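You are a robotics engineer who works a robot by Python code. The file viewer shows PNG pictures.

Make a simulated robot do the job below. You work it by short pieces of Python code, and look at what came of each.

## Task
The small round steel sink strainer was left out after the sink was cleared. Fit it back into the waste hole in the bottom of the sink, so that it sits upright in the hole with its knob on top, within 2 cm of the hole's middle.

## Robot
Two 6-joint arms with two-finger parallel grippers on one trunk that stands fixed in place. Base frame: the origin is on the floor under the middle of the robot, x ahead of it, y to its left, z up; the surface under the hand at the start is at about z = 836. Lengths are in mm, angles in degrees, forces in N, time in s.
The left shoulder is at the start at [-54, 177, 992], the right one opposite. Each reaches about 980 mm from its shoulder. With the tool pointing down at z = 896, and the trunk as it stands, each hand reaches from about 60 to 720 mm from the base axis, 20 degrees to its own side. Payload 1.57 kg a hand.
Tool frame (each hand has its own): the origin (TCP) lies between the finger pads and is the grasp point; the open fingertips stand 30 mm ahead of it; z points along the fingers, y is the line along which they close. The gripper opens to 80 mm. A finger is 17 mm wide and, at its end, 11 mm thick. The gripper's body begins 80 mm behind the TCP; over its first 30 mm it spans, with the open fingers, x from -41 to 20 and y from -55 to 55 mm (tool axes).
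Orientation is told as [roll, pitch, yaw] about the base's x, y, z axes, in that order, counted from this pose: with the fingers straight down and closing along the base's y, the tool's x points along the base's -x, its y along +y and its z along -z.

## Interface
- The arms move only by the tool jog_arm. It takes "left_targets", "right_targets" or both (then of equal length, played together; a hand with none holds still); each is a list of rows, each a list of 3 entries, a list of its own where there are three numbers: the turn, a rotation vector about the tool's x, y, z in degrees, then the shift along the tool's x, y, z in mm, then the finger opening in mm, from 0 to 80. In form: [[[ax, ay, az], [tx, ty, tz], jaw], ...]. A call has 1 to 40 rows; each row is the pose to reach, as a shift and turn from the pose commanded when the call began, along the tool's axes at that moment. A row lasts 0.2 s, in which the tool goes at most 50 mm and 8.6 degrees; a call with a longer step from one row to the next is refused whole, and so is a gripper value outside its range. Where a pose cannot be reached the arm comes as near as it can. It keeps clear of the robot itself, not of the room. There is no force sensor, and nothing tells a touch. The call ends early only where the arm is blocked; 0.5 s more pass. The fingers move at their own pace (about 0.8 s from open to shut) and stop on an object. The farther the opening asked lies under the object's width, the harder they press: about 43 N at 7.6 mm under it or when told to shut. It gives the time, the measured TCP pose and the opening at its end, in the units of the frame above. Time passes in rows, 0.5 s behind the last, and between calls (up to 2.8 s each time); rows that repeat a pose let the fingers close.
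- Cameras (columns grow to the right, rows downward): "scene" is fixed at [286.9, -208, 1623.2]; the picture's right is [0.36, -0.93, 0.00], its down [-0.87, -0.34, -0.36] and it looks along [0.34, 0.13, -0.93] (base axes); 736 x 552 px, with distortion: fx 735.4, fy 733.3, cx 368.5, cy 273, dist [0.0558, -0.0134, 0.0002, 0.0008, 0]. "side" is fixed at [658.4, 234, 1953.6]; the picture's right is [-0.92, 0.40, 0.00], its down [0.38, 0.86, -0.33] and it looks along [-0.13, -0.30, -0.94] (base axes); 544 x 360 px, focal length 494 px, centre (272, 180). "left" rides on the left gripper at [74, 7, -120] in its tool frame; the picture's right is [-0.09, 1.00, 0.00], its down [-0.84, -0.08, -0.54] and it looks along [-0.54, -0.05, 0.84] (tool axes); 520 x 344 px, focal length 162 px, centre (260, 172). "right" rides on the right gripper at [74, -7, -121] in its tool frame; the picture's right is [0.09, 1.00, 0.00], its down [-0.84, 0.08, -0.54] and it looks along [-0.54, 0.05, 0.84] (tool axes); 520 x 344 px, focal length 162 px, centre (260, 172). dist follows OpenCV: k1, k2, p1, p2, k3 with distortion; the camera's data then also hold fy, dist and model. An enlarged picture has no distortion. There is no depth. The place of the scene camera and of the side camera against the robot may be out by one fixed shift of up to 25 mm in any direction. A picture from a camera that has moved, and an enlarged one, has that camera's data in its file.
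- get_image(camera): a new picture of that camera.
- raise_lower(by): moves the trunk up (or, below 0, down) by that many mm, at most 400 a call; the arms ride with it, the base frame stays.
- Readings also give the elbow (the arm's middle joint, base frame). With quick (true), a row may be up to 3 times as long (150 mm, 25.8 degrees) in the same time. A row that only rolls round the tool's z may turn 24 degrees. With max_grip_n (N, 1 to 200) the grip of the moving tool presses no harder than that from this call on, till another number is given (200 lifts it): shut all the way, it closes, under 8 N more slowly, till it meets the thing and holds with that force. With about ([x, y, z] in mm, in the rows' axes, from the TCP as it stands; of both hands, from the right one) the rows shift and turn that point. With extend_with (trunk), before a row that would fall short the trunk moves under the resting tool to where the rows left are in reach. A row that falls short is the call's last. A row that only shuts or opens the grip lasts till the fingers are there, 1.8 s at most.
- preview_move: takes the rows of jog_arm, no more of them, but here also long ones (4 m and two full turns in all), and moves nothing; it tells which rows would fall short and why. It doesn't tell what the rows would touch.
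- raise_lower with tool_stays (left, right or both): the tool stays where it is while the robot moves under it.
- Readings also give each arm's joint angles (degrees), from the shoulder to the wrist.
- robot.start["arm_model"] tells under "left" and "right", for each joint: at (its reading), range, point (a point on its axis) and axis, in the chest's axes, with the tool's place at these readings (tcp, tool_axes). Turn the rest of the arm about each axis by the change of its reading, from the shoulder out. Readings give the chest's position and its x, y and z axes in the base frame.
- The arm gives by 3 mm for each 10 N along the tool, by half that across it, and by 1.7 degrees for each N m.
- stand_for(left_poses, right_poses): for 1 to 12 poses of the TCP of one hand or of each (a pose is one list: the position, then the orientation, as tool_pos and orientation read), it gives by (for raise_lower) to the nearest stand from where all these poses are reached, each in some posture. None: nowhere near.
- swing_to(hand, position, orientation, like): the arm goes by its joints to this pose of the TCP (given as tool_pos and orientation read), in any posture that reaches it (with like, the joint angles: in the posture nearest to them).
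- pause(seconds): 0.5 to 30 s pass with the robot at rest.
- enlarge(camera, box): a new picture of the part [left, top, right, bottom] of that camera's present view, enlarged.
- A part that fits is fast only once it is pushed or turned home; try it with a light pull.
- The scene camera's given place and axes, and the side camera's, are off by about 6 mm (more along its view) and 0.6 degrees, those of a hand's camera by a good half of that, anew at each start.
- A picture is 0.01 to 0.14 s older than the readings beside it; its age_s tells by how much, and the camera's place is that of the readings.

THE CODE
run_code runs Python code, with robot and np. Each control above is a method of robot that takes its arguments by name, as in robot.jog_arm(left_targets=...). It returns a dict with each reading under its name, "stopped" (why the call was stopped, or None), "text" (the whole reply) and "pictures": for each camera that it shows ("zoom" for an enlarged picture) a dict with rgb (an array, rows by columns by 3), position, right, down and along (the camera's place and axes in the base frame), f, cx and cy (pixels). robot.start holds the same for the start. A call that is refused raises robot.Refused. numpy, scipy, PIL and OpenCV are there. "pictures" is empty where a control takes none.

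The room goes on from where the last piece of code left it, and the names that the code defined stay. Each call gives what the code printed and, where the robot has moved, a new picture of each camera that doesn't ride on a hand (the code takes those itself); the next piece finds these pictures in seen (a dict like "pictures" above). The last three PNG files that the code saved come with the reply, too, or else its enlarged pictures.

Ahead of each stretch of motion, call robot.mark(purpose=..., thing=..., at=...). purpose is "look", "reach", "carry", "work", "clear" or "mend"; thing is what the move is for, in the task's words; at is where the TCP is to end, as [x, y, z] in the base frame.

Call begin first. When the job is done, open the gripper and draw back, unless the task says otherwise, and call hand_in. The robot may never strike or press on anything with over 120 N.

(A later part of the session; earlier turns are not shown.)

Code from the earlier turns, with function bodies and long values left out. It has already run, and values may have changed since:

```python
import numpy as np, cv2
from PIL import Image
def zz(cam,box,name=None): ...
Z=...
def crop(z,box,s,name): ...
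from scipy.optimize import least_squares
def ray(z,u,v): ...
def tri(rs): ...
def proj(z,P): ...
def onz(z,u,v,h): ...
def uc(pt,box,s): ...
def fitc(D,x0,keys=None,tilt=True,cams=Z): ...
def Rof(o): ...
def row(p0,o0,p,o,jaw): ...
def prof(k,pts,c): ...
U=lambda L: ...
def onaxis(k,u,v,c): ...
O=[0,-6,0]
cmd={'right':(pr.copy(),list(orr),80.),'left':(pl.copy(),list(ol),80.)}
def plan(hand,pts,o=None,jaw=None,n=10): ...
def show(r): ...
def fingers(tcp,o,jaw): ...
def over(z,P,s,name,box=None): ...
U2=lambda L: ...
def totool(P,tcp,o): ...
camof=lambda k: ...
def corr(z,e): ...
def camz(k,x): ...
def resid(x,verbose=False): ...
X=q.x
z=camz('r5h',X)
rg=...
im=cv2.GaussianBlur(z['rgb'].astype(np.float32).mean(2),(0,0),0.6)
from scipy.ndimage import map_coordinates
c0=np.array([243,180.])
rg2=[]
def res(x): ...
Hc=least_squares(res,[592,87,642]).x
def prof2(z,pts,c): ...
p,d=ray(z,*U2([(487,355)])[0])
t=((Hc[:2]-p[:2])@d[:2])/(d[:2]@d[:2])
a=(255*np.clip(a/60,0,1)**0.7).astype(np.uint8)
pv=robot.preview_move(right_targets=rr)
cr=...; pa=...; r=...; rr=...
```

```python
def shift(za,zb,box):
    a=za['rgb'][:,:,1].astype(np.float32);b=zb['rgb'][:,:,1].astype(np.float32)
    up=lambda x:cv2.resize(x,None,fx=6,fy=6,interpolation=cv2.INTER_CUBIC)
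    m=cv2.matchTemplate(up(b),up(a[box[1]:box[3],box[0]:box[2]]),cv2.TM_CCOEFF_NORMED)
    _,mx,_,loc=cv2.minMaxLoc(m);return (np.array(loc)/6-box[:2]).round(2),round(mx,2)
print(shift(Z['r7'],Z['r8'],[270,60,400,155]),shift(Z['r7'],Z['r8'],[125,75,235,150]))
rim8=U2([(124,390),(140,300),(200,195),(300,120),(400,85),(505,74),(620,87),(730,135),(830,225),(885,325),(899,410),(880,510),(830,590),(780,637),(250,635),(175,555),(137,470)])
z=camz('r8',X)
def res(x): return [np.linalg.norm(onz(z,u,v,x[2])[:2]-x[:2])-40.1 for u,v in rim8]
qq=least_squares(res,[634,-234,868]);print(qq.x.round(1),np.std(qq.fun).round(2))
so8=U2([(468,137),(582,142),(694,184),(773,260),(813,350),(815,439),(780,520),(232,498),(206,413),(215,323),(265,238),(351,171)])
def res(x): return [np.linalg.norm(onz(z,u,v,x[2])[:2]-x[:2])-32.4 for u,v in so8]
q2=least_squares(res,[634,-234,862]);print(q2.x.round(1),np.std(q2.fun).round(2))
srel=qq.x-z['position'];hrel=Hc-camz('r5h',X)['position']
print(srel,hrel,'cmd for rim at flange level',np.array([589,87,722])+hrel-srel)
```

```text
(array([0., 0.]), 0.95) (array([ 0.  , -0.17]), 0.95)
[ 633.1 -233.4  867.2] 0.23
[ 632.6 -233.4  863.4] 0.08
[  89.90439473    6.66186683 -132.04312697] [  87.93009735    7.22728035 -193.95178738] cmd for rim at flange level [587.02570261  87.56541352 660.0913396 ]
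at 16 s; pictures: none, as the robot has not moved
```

```python
rr,cr,pa=plan('right',[[625,-195,903],[608,-85,908],[596,10,878],[589,72,795],[587,87.6,700]],O,0,30)
print(pa.round(),np.linalg.norm(np.diff(pa,axis=0),axis=1).round())
pv=robot.preview_move(right_targets=rr);print(pv['text'])
if 'every row' in pv['text']:
    robot.mark(purpose='carry',thing='sink strainer',at=[587,87.6,700])
    r=robot.jog_arm(right_targets=rr);cmd['right']=cr;show(r)
    Z['r9']=zz('right',[205,112,315,185]);over(Z['r9'],None,2,'a.png')
    Z['r9h']=zz('right',[180,80,340,186]);over(Z['r9h'],None,2,'b.png')
    Z['sc9']=zz('scene',[196,210,316,310]);over(Z['sc9'],None,1,'c.png')
    print(shift(Z['r8'],Z['r9'],[270,60,400,155]),shift(Z['r8'],Z['r9'],[125,75,235,150]))
```

```text
[[ 630. -230.  888.]
 [ 629. -223.  891.]
 [ 628. -215.  895.]
 [ 627. -205.  899.]
 [ 625. -194.  903.]
 [ 623. -180.  907.]
 [ 620. -166.  910.]
 [ 618. -149.  911.]
 [ 615. -132.  912.]
 [ 612. -113.  911.]
 [ 609.  -94.  909.]
 [ 606.  -74.  906.]
 [ 604.  -53.  903.]
 [ 601.  -33.  898.]
 [ 599.  -14.  891.]
 [ 597.    5.  881.]
 [ 595.   21.  870.]
 [ 593.   36.  855.]
 [ 592.   49.  840.]
 [ 590.   59.  823.]
 [ 589.   68.  806.]
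 [ 589.   74.  789.]
 [ 588.   78.  773.]
 [ 588.   81.  758.]
 [ 588.   84.  744.]
 [ 587.   85.  732.]
 [ 587.   86.  721.]
 [ 587.   87.  712.]
 [ 587.   87.  705.]
 [ 587.   88.  700.]] [ 7.  9. 11. 12. 14. 15. 17. 18. 19. 20. 21. 21. 21. 21. 21. 21. 21. 20.
 20. 19. 18. 17. 15. 14. 13. 11.  9.  7.  5.]
every row is in reach
None
time_s: 22.6
left_tool_pos: [410.5, 273.8, 1078.8]
left_orientation: [0.1, 0.0, -0.1]
left_opening: 79.9
left_joint angles: [13.2, 1.9, 0.0, 85.2, 1.9, 82.1, -13.3]
left_elbow: [6.6, 178.4, 1332.7]
right_tool_pos: [587.9, 88.3, 700.4]
right_orientation: [0.0, -6.0, 0.0]
right_opening: 8.4
right_joint angles: [-23.1, 60.6, 0.0, 118.9, -5.7, 77.0, 23.6]
right_elbow: [240.9, -56.6, 1121.4]
right joints allow a turn about the tool's z of: [140.0, -190.0]
trunk travel left (down, up): [-275.0, 53.0]
chest position: [-84.5, -0.2, 996.2]
chest axes: [[0.9899, 0.0, -0.1419], [0.0, 1.0, 0.0], [0.1419, 0.0, 0.9899]]
right [205, 112, 315, 185] {'position': [501.2, 80.3, 812.8], 'right': [-0.0949, 0.9954, -0.011], 'down': [0.7745, 0.0807, 0.6274], 'along': [0.6254, 0.0511, -0.7787], 'f': 761.1, 'cx': 260.0, 'cy': 282.7, 'age_s': 0.033, 'rgb': (344, 520, 3)}
right [180, 80, 340, 186] {'position': [501.2, 80.3, 812.8], 'right': [-0.0949, 0.9954, -0.011], 'down': [0.7745, 0.0807, 0.6274], 'along': [0.6254, 0.0511, -0.7787], 'f': 524.1, 'cx': 260.0, 'cy': 298.6, 'age_s': 0.033, 'rgb': (344, 520, 3)}
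scene [196, 210, 316, 310] {'position': [286.9, -208.0, 1623.2], 'right': [0.365, -0.931, 0.0], 'down': [-0.8675, -0.3401, -0.363], 'along': [0.338, 0.1325, -0.9318], 'f': 4040.3, 'cx': 985.0, 'cy': 346.7, 'age_s': 0.03, 'rgb': (550, 736, 3)}
(array([0.5 , 0.67]), 0.63) (array([-1.33, -0.17]), 0.66)
at 23 s; pictures: scene, side, a.png, b.png, c.png
```

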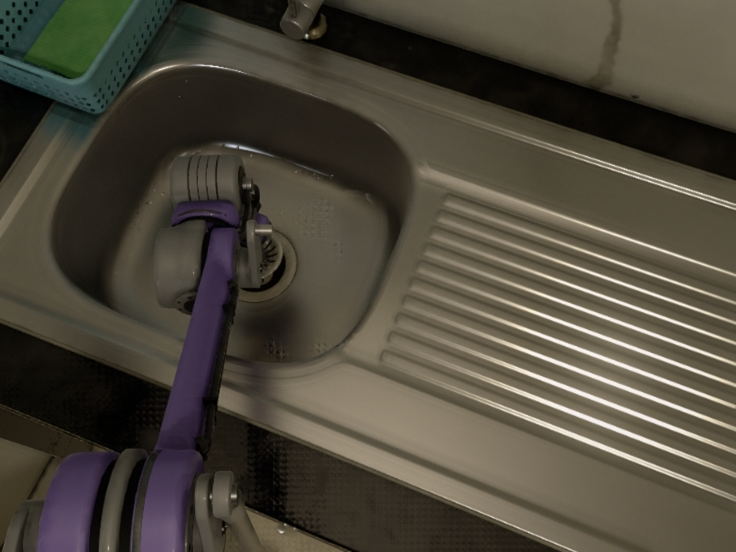

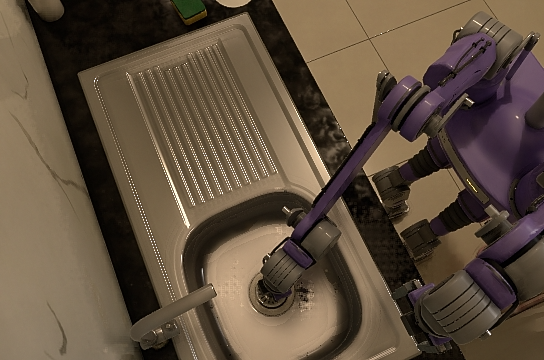

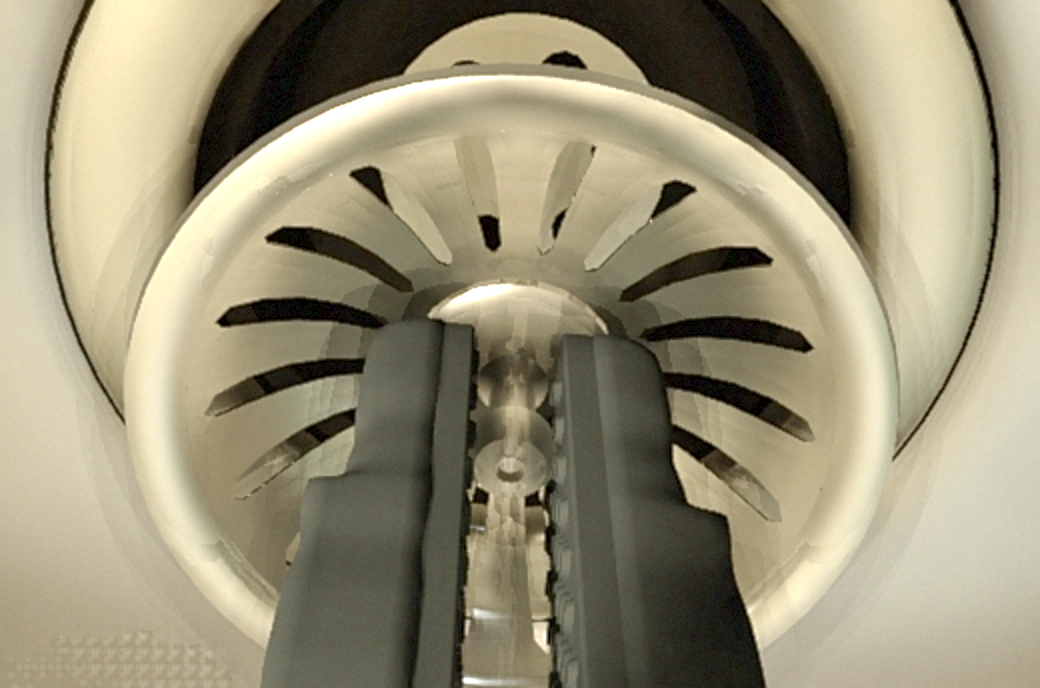

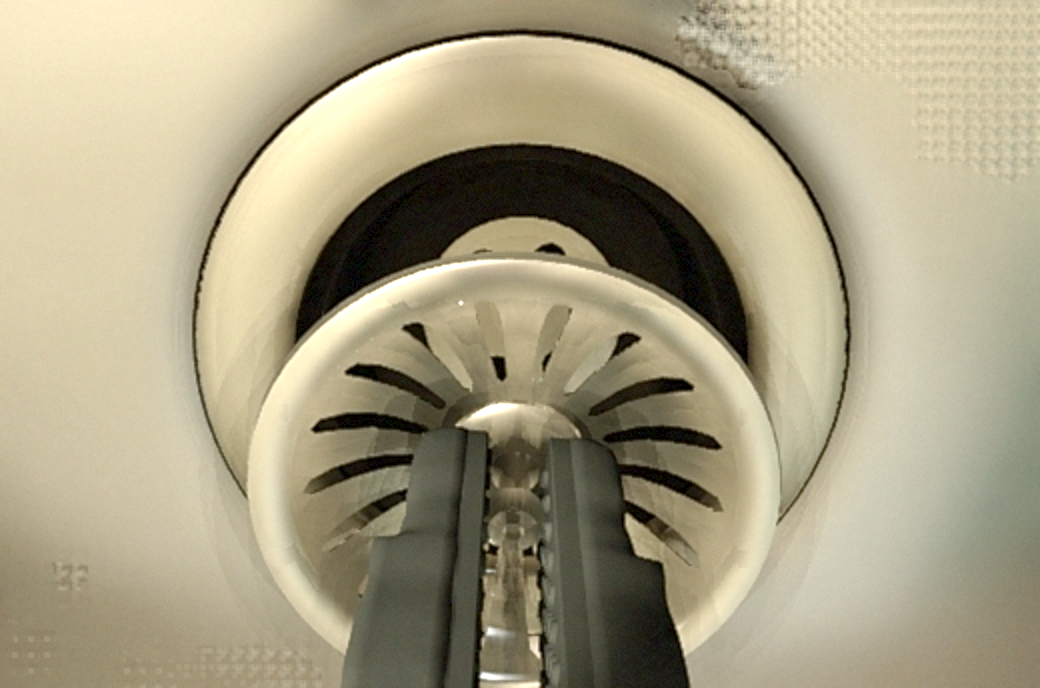

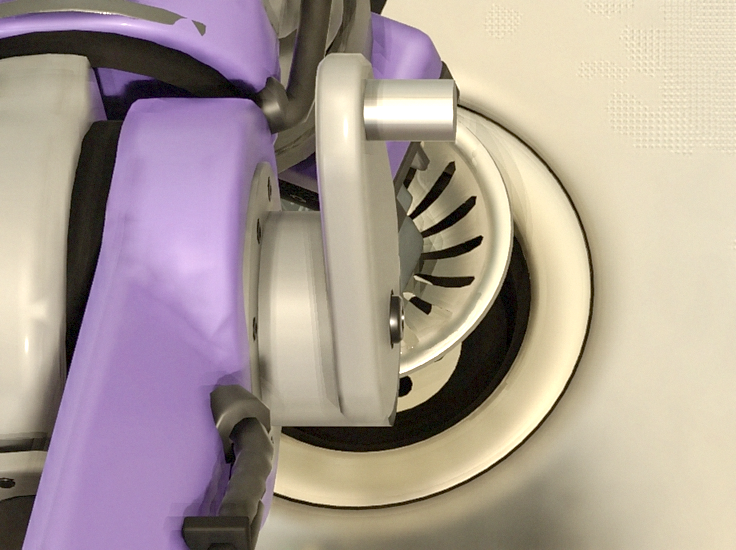

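```python
def ringfit(z,pts,c0,Rr=58.5):
    im=cv2.GaussianBlur(z['rgb'].astype(np.float32).mean(2),(0,0),0.6);o=[]
    for p in pts:
        d=np.array(p)-c0;d/=np.linalg.norm(d);ts=np.linspace(-4,4,33);P=np.array(p)+ts[:,None]*d
        o.append(P[np.argmin(map_coordinates(im,[P[:,1],P[:,0]],order=1))])
    f=lambda x:[np.linalg.norm(onz(z,u,v,x[2])[:2]-x[:2])-Rr for u,v in o]
    q=least_squares(f,[592,87,642]);return q.x,np.std(q.fun)
z=camz('r9h',X)
H9,s=ringfit(z,U2([(240,487),(205,405),(195,320),(215,230),(280,130),(390,57),(520,31),(650,56),(760,130),(825,225),(848,330),(835,420),(790,512)]),np.array([260,165.]))
z=camz('r9',X)
S9=least_squares(lambda x:[np.linalg.norm(onz(z,u,v,x[2])[:2]-x[:2])-40.1 for u,v in rim8],[590,88,680]).x
print(H9.round(1),round(s,2),S9.round(1),(H9-S9).round(1))
```

```text
[589.6  88.2 641.5] 0.07 [589.8  87.8 682.2] [ -0.3   0.4 -40.7]
at 23 s; pictures: none, as the robot has not moved
```

```python
tgt=cmd['right'][0]+[-0.3,0.3,-45.5]
rr,cr,pa=plan('right',[tgt],O,0,8)
robot.mark(purpose='carry',thing='sink strainer into the waste hole',at=tgt.tolist())
r=robot.jog_arm(right_targets=rr);cmd['right']=cr;show(r)
Z['r10']=zz('right',[205,112,315,185]);over(Z['r10'],None,2,'a.png')
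Z['r10h']=zz('right',[180,95,340,201]);over(Z['r10h'],None,2,'b.png')
Z['sc10']=zz('scene',[196,210,316,310]);over(Z['sc10'],None,1,'c.png')
```

```text
None
time_s: 24.5
left_tool_pos: [410.3, 273.8, 1078.9]
left_orientation: [0.1, 0.0, -0.1]
left_opening: 79.9
left_joint angles: [13.2, 1.9, 0.0, 85.2, 1.9, 82.1, -13.3]
left_elbow: [6.5, 181.4, 1329.5]
right_tool_pos: [587.1, 87.6, 656.1]
right_orientation: [0.0, -6.1, 0.0]
right_opening: 8.4
right_joint angles: [-22.8, 66.1, 0.0, 122.1, -5.6, 76.9, 23.4]
right_elbow: [251.9, -53.7, 1086.9]
right joints allow a turn about the tool's z of: [140.0, -190.0]
trunk travel left (down, up): [-275.0, 53.0]
chest position: [-84.7, -0.2, 996.2]
chest axes: [[0.9899, 0.0, -0.1417], [0.0, 1.0, 0.0], [0.1417, 0.0, 0.9899]]
right [205, 112, 315, 185] {'position': [501.1, 80.2, 766.2], 'right': [-0.0935, 0.9955, -0.0134], 'down': [0.7749, 0.0813, 0.6269], 'along': [0.6251, 0.0483, -0.779], 'f': 761.1, 'cx': 260.0, 'cy': 282.7, 'age_s': 0.023, 'rgb': (344, 520, 3)}
right [180, 95, 340, 201] {'position': [501.1, 80.2, 766.2], 'right': [-0.0935, 0.9955, -0.0134], 'down': [0.7749, 0.0813, 0.6269], 'along': [0.6251, 0.0483, -0.779], 'f': 524.1, 'cx': 260.0, 'cy': 249.9, 'age_s': 0.023, 'rgb': (344, 520, 3)}
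scene [196, 210, 316, 310] {'position': [286.9, -208.0, 1623.2], 'right': [0.365, -0.931, 0.0], 'down': [-0.8675, -0.3401, -0.363], 'along': [0.338, 0.1325, -0.9318], 'f': 4040.3, 'cx': 985.0, 'cy': 346.7, 'age_s': 0.052, 'rgb': (550, 736, 3)}
at 24 s; pictures: scene, side, a.png, b.png, c.png
```

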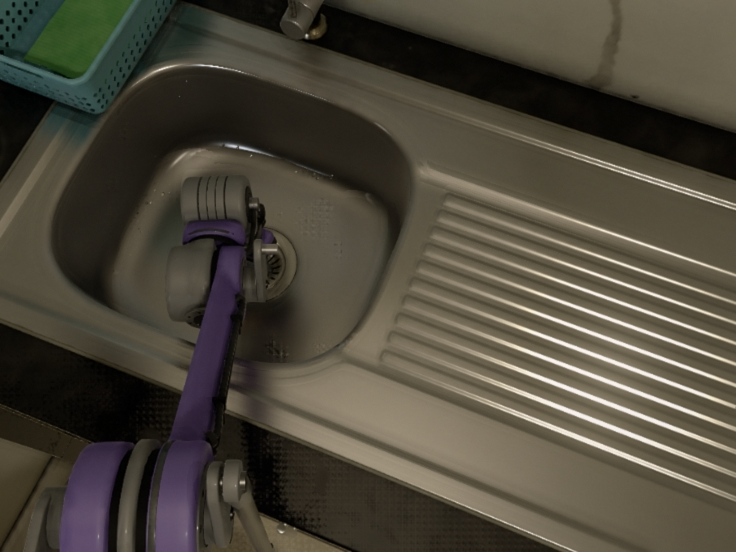

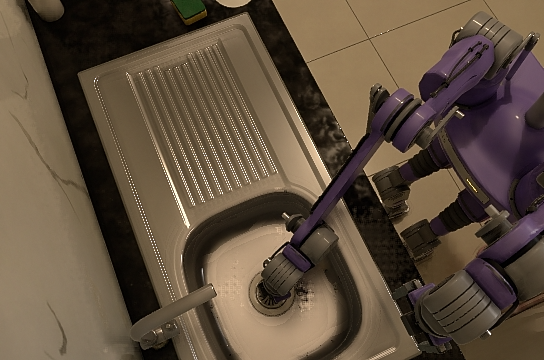

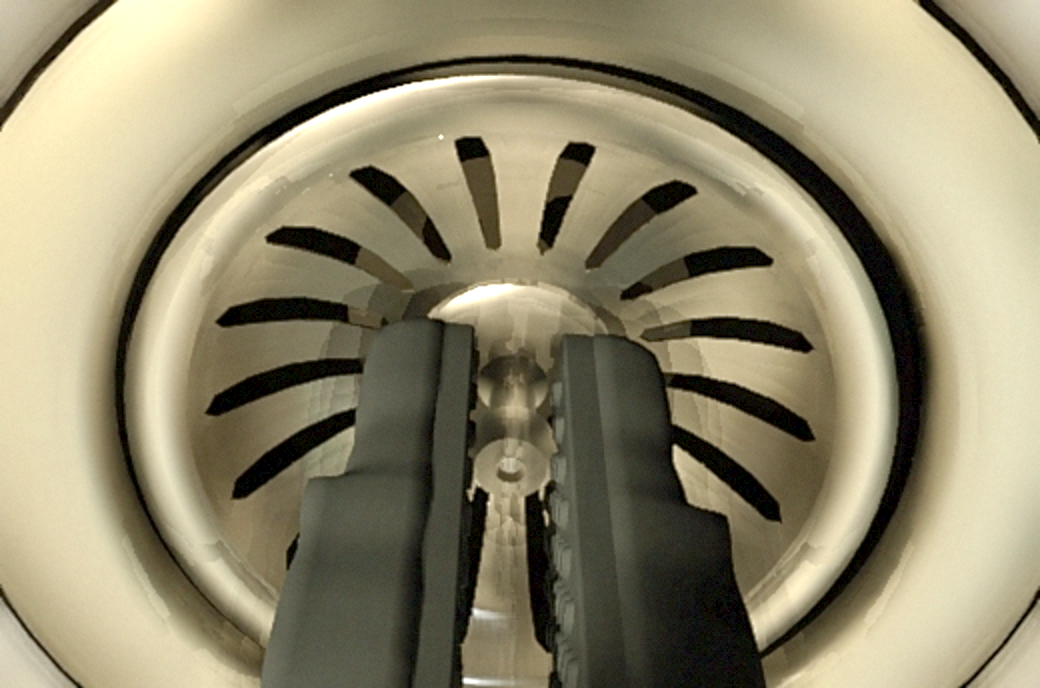

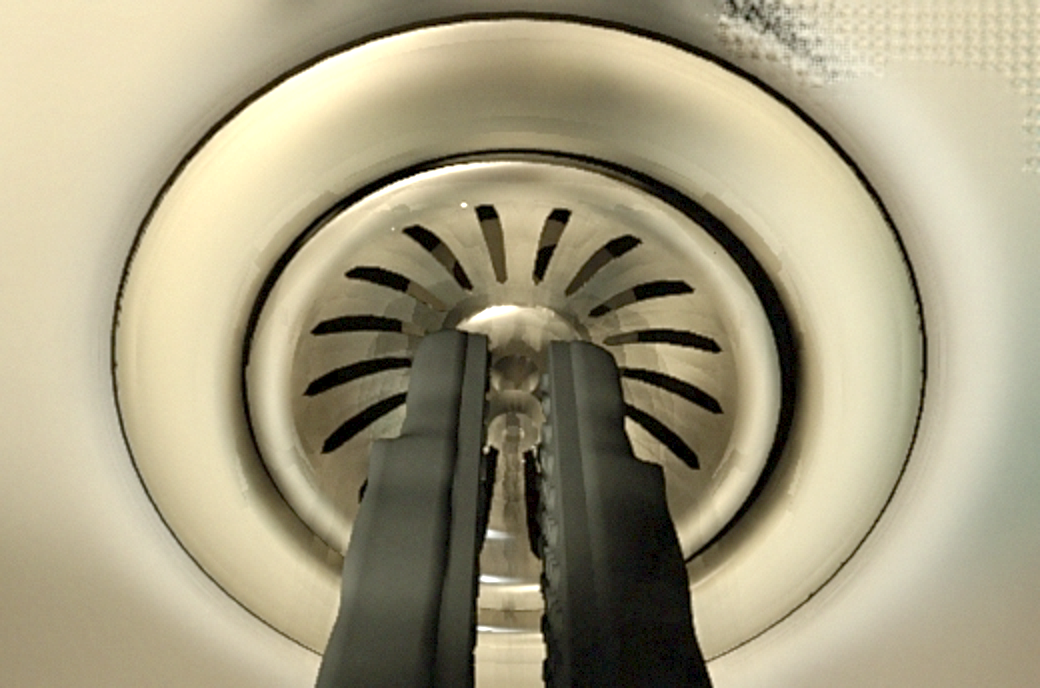

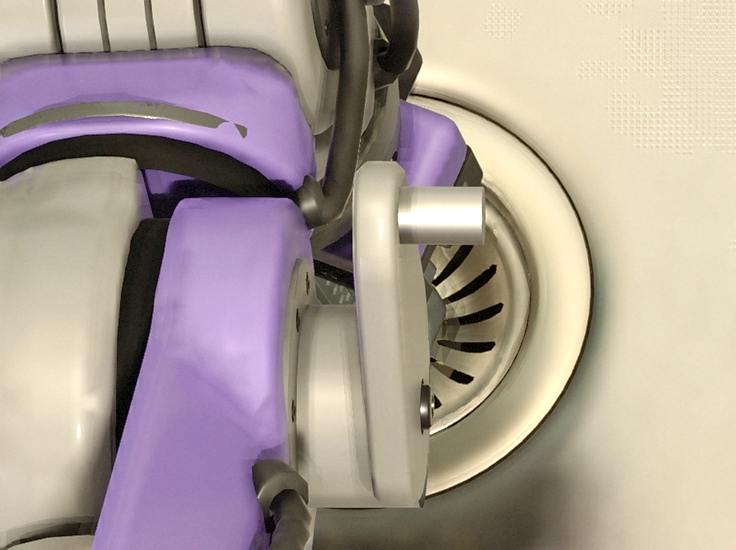

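```python
robot.mark(purpose='clear',thing='sink strainer',at=[520,-110,970])
r=robot.jog_arm(right_targets=[[[0,0,0],[0,0,0],19]]);cmd['right']=(cmd['right'][0],O,19.)
print(r['stopped'],r['right_opening'])
if r['right_opening']>15:
    rr,cr,pa=plan('right',[[585,87.5,705],[578,75,800],[558,15,905],[520,-110,970]],O,80,15)
    for i,w in enumerate(rr): w[2]=19. if i<3 else float(min(80,19+(i-2)*15))
    print(pa.round(),np.linalg.norm(np.diff(pa,axis=0),axis=1).round())
    r=robot.jog_arm(right_targets=rr);cmd['right']=cr;show(r)
    Z['scF']=zz('scene',[196,220,316,310],'a.png')
    Z['siF']=zz('side',[232,263,312,323]);over(Z['siF'],None,2,'b.png')
    gg=robot.get_image(camera='right')['pictures']['right'];u,v=proj(gg,[590,88,640])[0]
    Z['rF']=zz('right',[int(u-43),int(v-28),int(u+44),int(v+29)]);over(Z['rF'],None,2,'c.png')
```

```text
None 19.2
[[ 586.   88.  665.]
 [ 586.   88.  683.]
 [ 585.   87.  708.]
 [ 583.   86.  737.]
 [ 581.   82.  769.]
 [ 578.   74.  804.]
 [ 573.   60.  840.]
 [ 566.   42.  873.]
 [ 559.   19.  902.]
 [ 551.   -8.  923.]
 [ 543.  -35.  939.]
 [ 535.  -61.  951.]
 [ 528.  -83.  960.]
 [ 523. -100.  966.]
 [ 520. -110.  970.]] [18. 24. 29. 33. 36. 38. 39. 37. 35. 33. 29. 25. 19. 11.]
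None
time_s: 28.4
left_tool_pos: [410.4, 273.7, 1078.8]
left_orientation: [0.1, 0.0, -0.1]
left_opening: 79.9
left_joint angles: [13.2, 1.9, 0.0, 85.2, 1.9, 82.1, -13.3]
left_elbow: [1.6, 177.8, 1330.1]
right_tool_pos: [520.6, -111.4, 970.5]
right_orientation: [0.1, -6.1, 0.2]
right_opening: 79.2
right_joint angles: [-7.2, 18.7, 0.0, 99.4, -1.8, 75.9, 7.3]
right_elbow: [100.6, -162.3, 1297.3]
right joints allow a turn about the tool's z of: [160.0, -180.0]
trunk travel left (down, up): [-275.0, 53.0]
chest position: [-84.6, -0.3, 996.1]
chest axes: [[0.9899, 0.0, -0.1418], [0.0, 1.0, 0.0001], [0.1418, -0.0001, 0.9899]]
scene [196, 220, 316, 310] {'position': [286.9, -208.0, 1623.2], 'right': [0.365, -0.931, 0.0], 'down': [-0.8675, -0.3401, -0.363], 'along': [0.338, 0.1325, -0.9318], 'f': 4486.0, 'cx': 1053.1, 'cy': 324.2, 'age_s': 0.048, 'rgb': (550, 736, 3)}
side [232, 263, 312, 323] {'position': [658.4, 234.0, 1953.6], 'right': [-0.9161, 0.401, 0.0], 'down': [0.3783, 0.864, -0.3322], 'along': [-0.1332, -0.3043, -0.9432], 'f': 2967.3, 'cx': 272.0, 'cy': -498.0, 'age_s': 0.034, 'rgb': (360, 544, 3)}
right [286, 93, 373, 150] {'position': [435.2, -118.4, 1082.6], 'right': [-0.0939, 0.9955, -0.0085], 'down': [0.7753, 0.0786, 0.6267], 'along': [0.6245, 0.0522, -0.7793], 'f': 965.3, 'cx': -155.4, 'cy': 473.8, 'age_s': 0.019, 'rgb': (344, 520, 3)}
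at 28 s; pictures: scene, side, a.png, b.png, c.png
```

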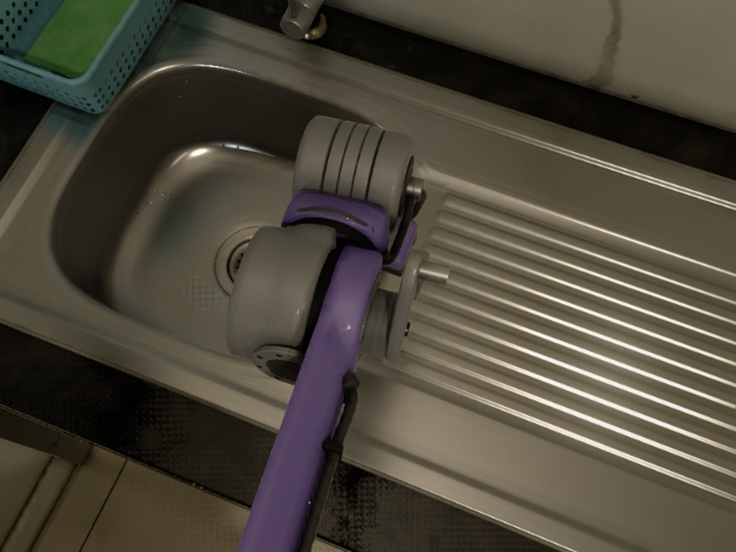

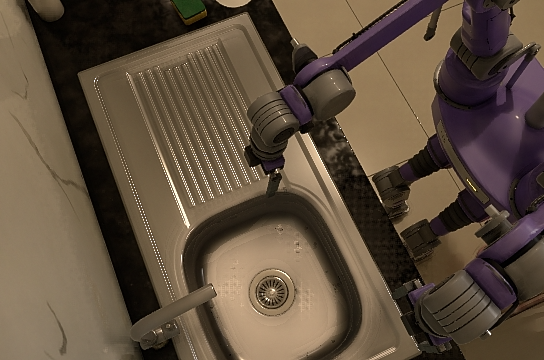

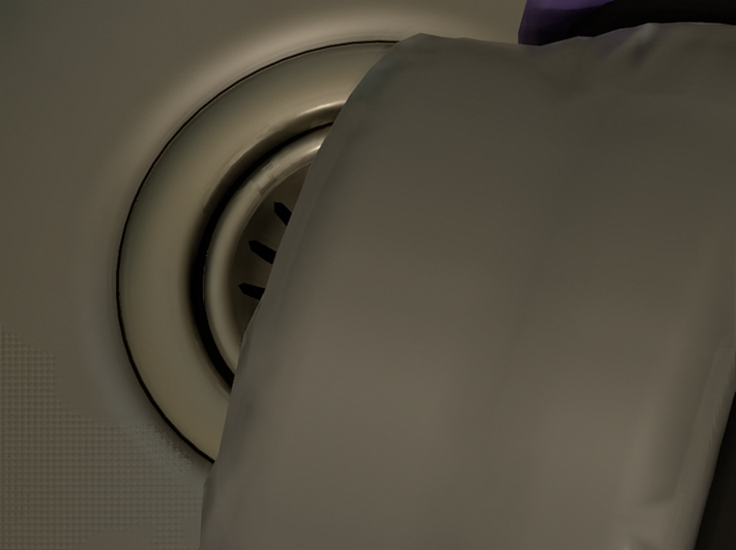

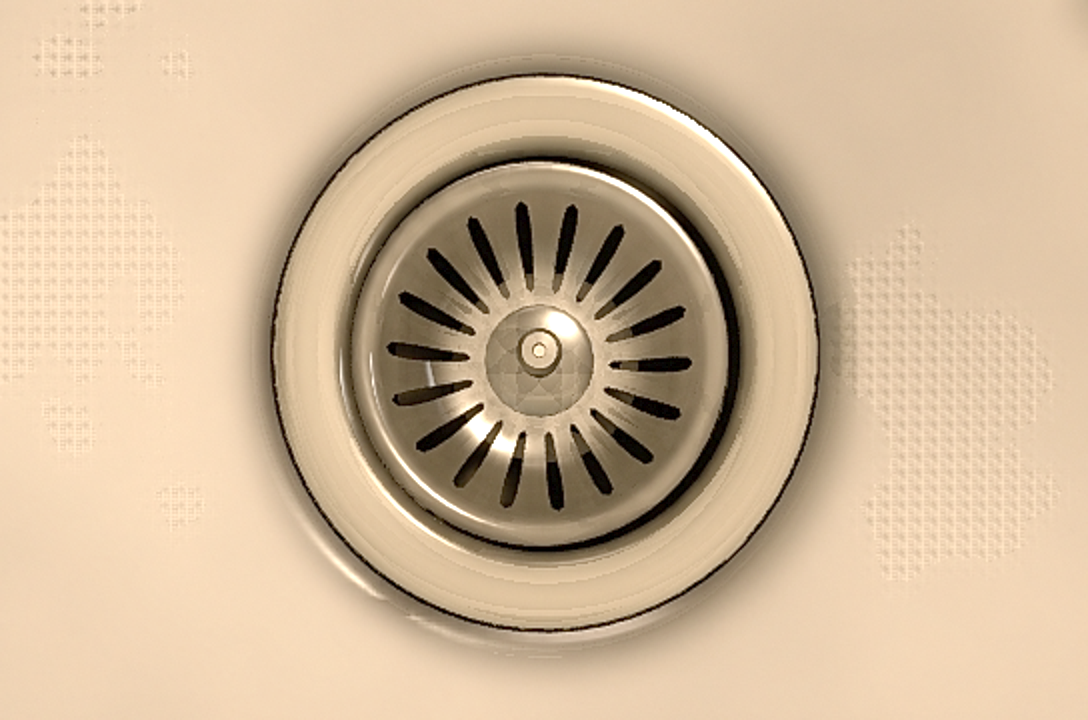

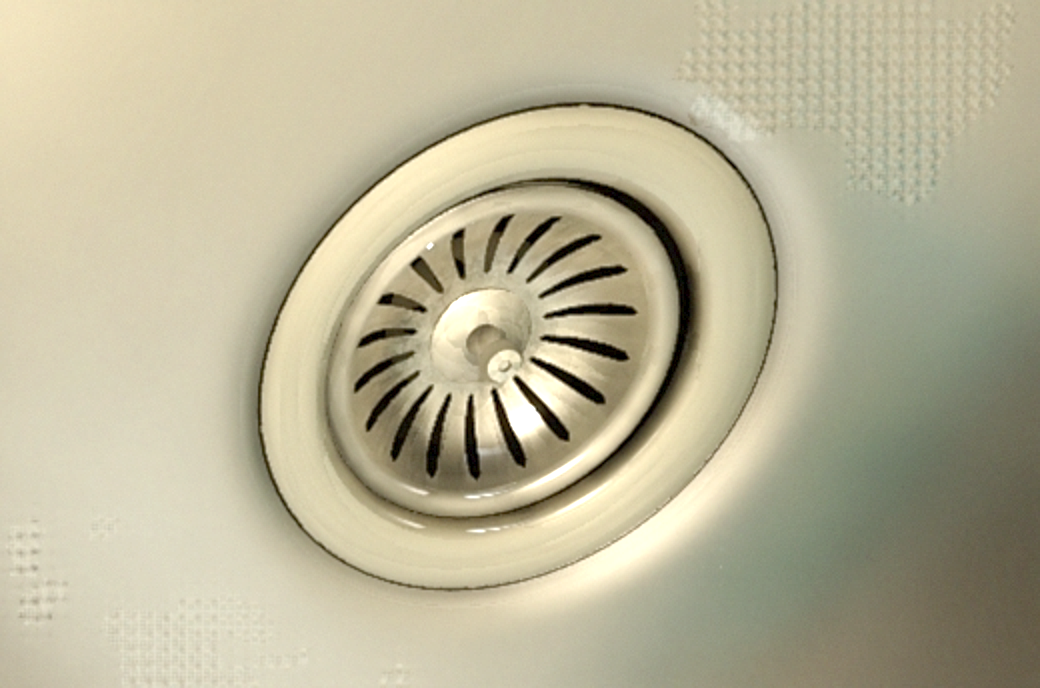

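Request:
hand_in()

```text
Handed in.
```

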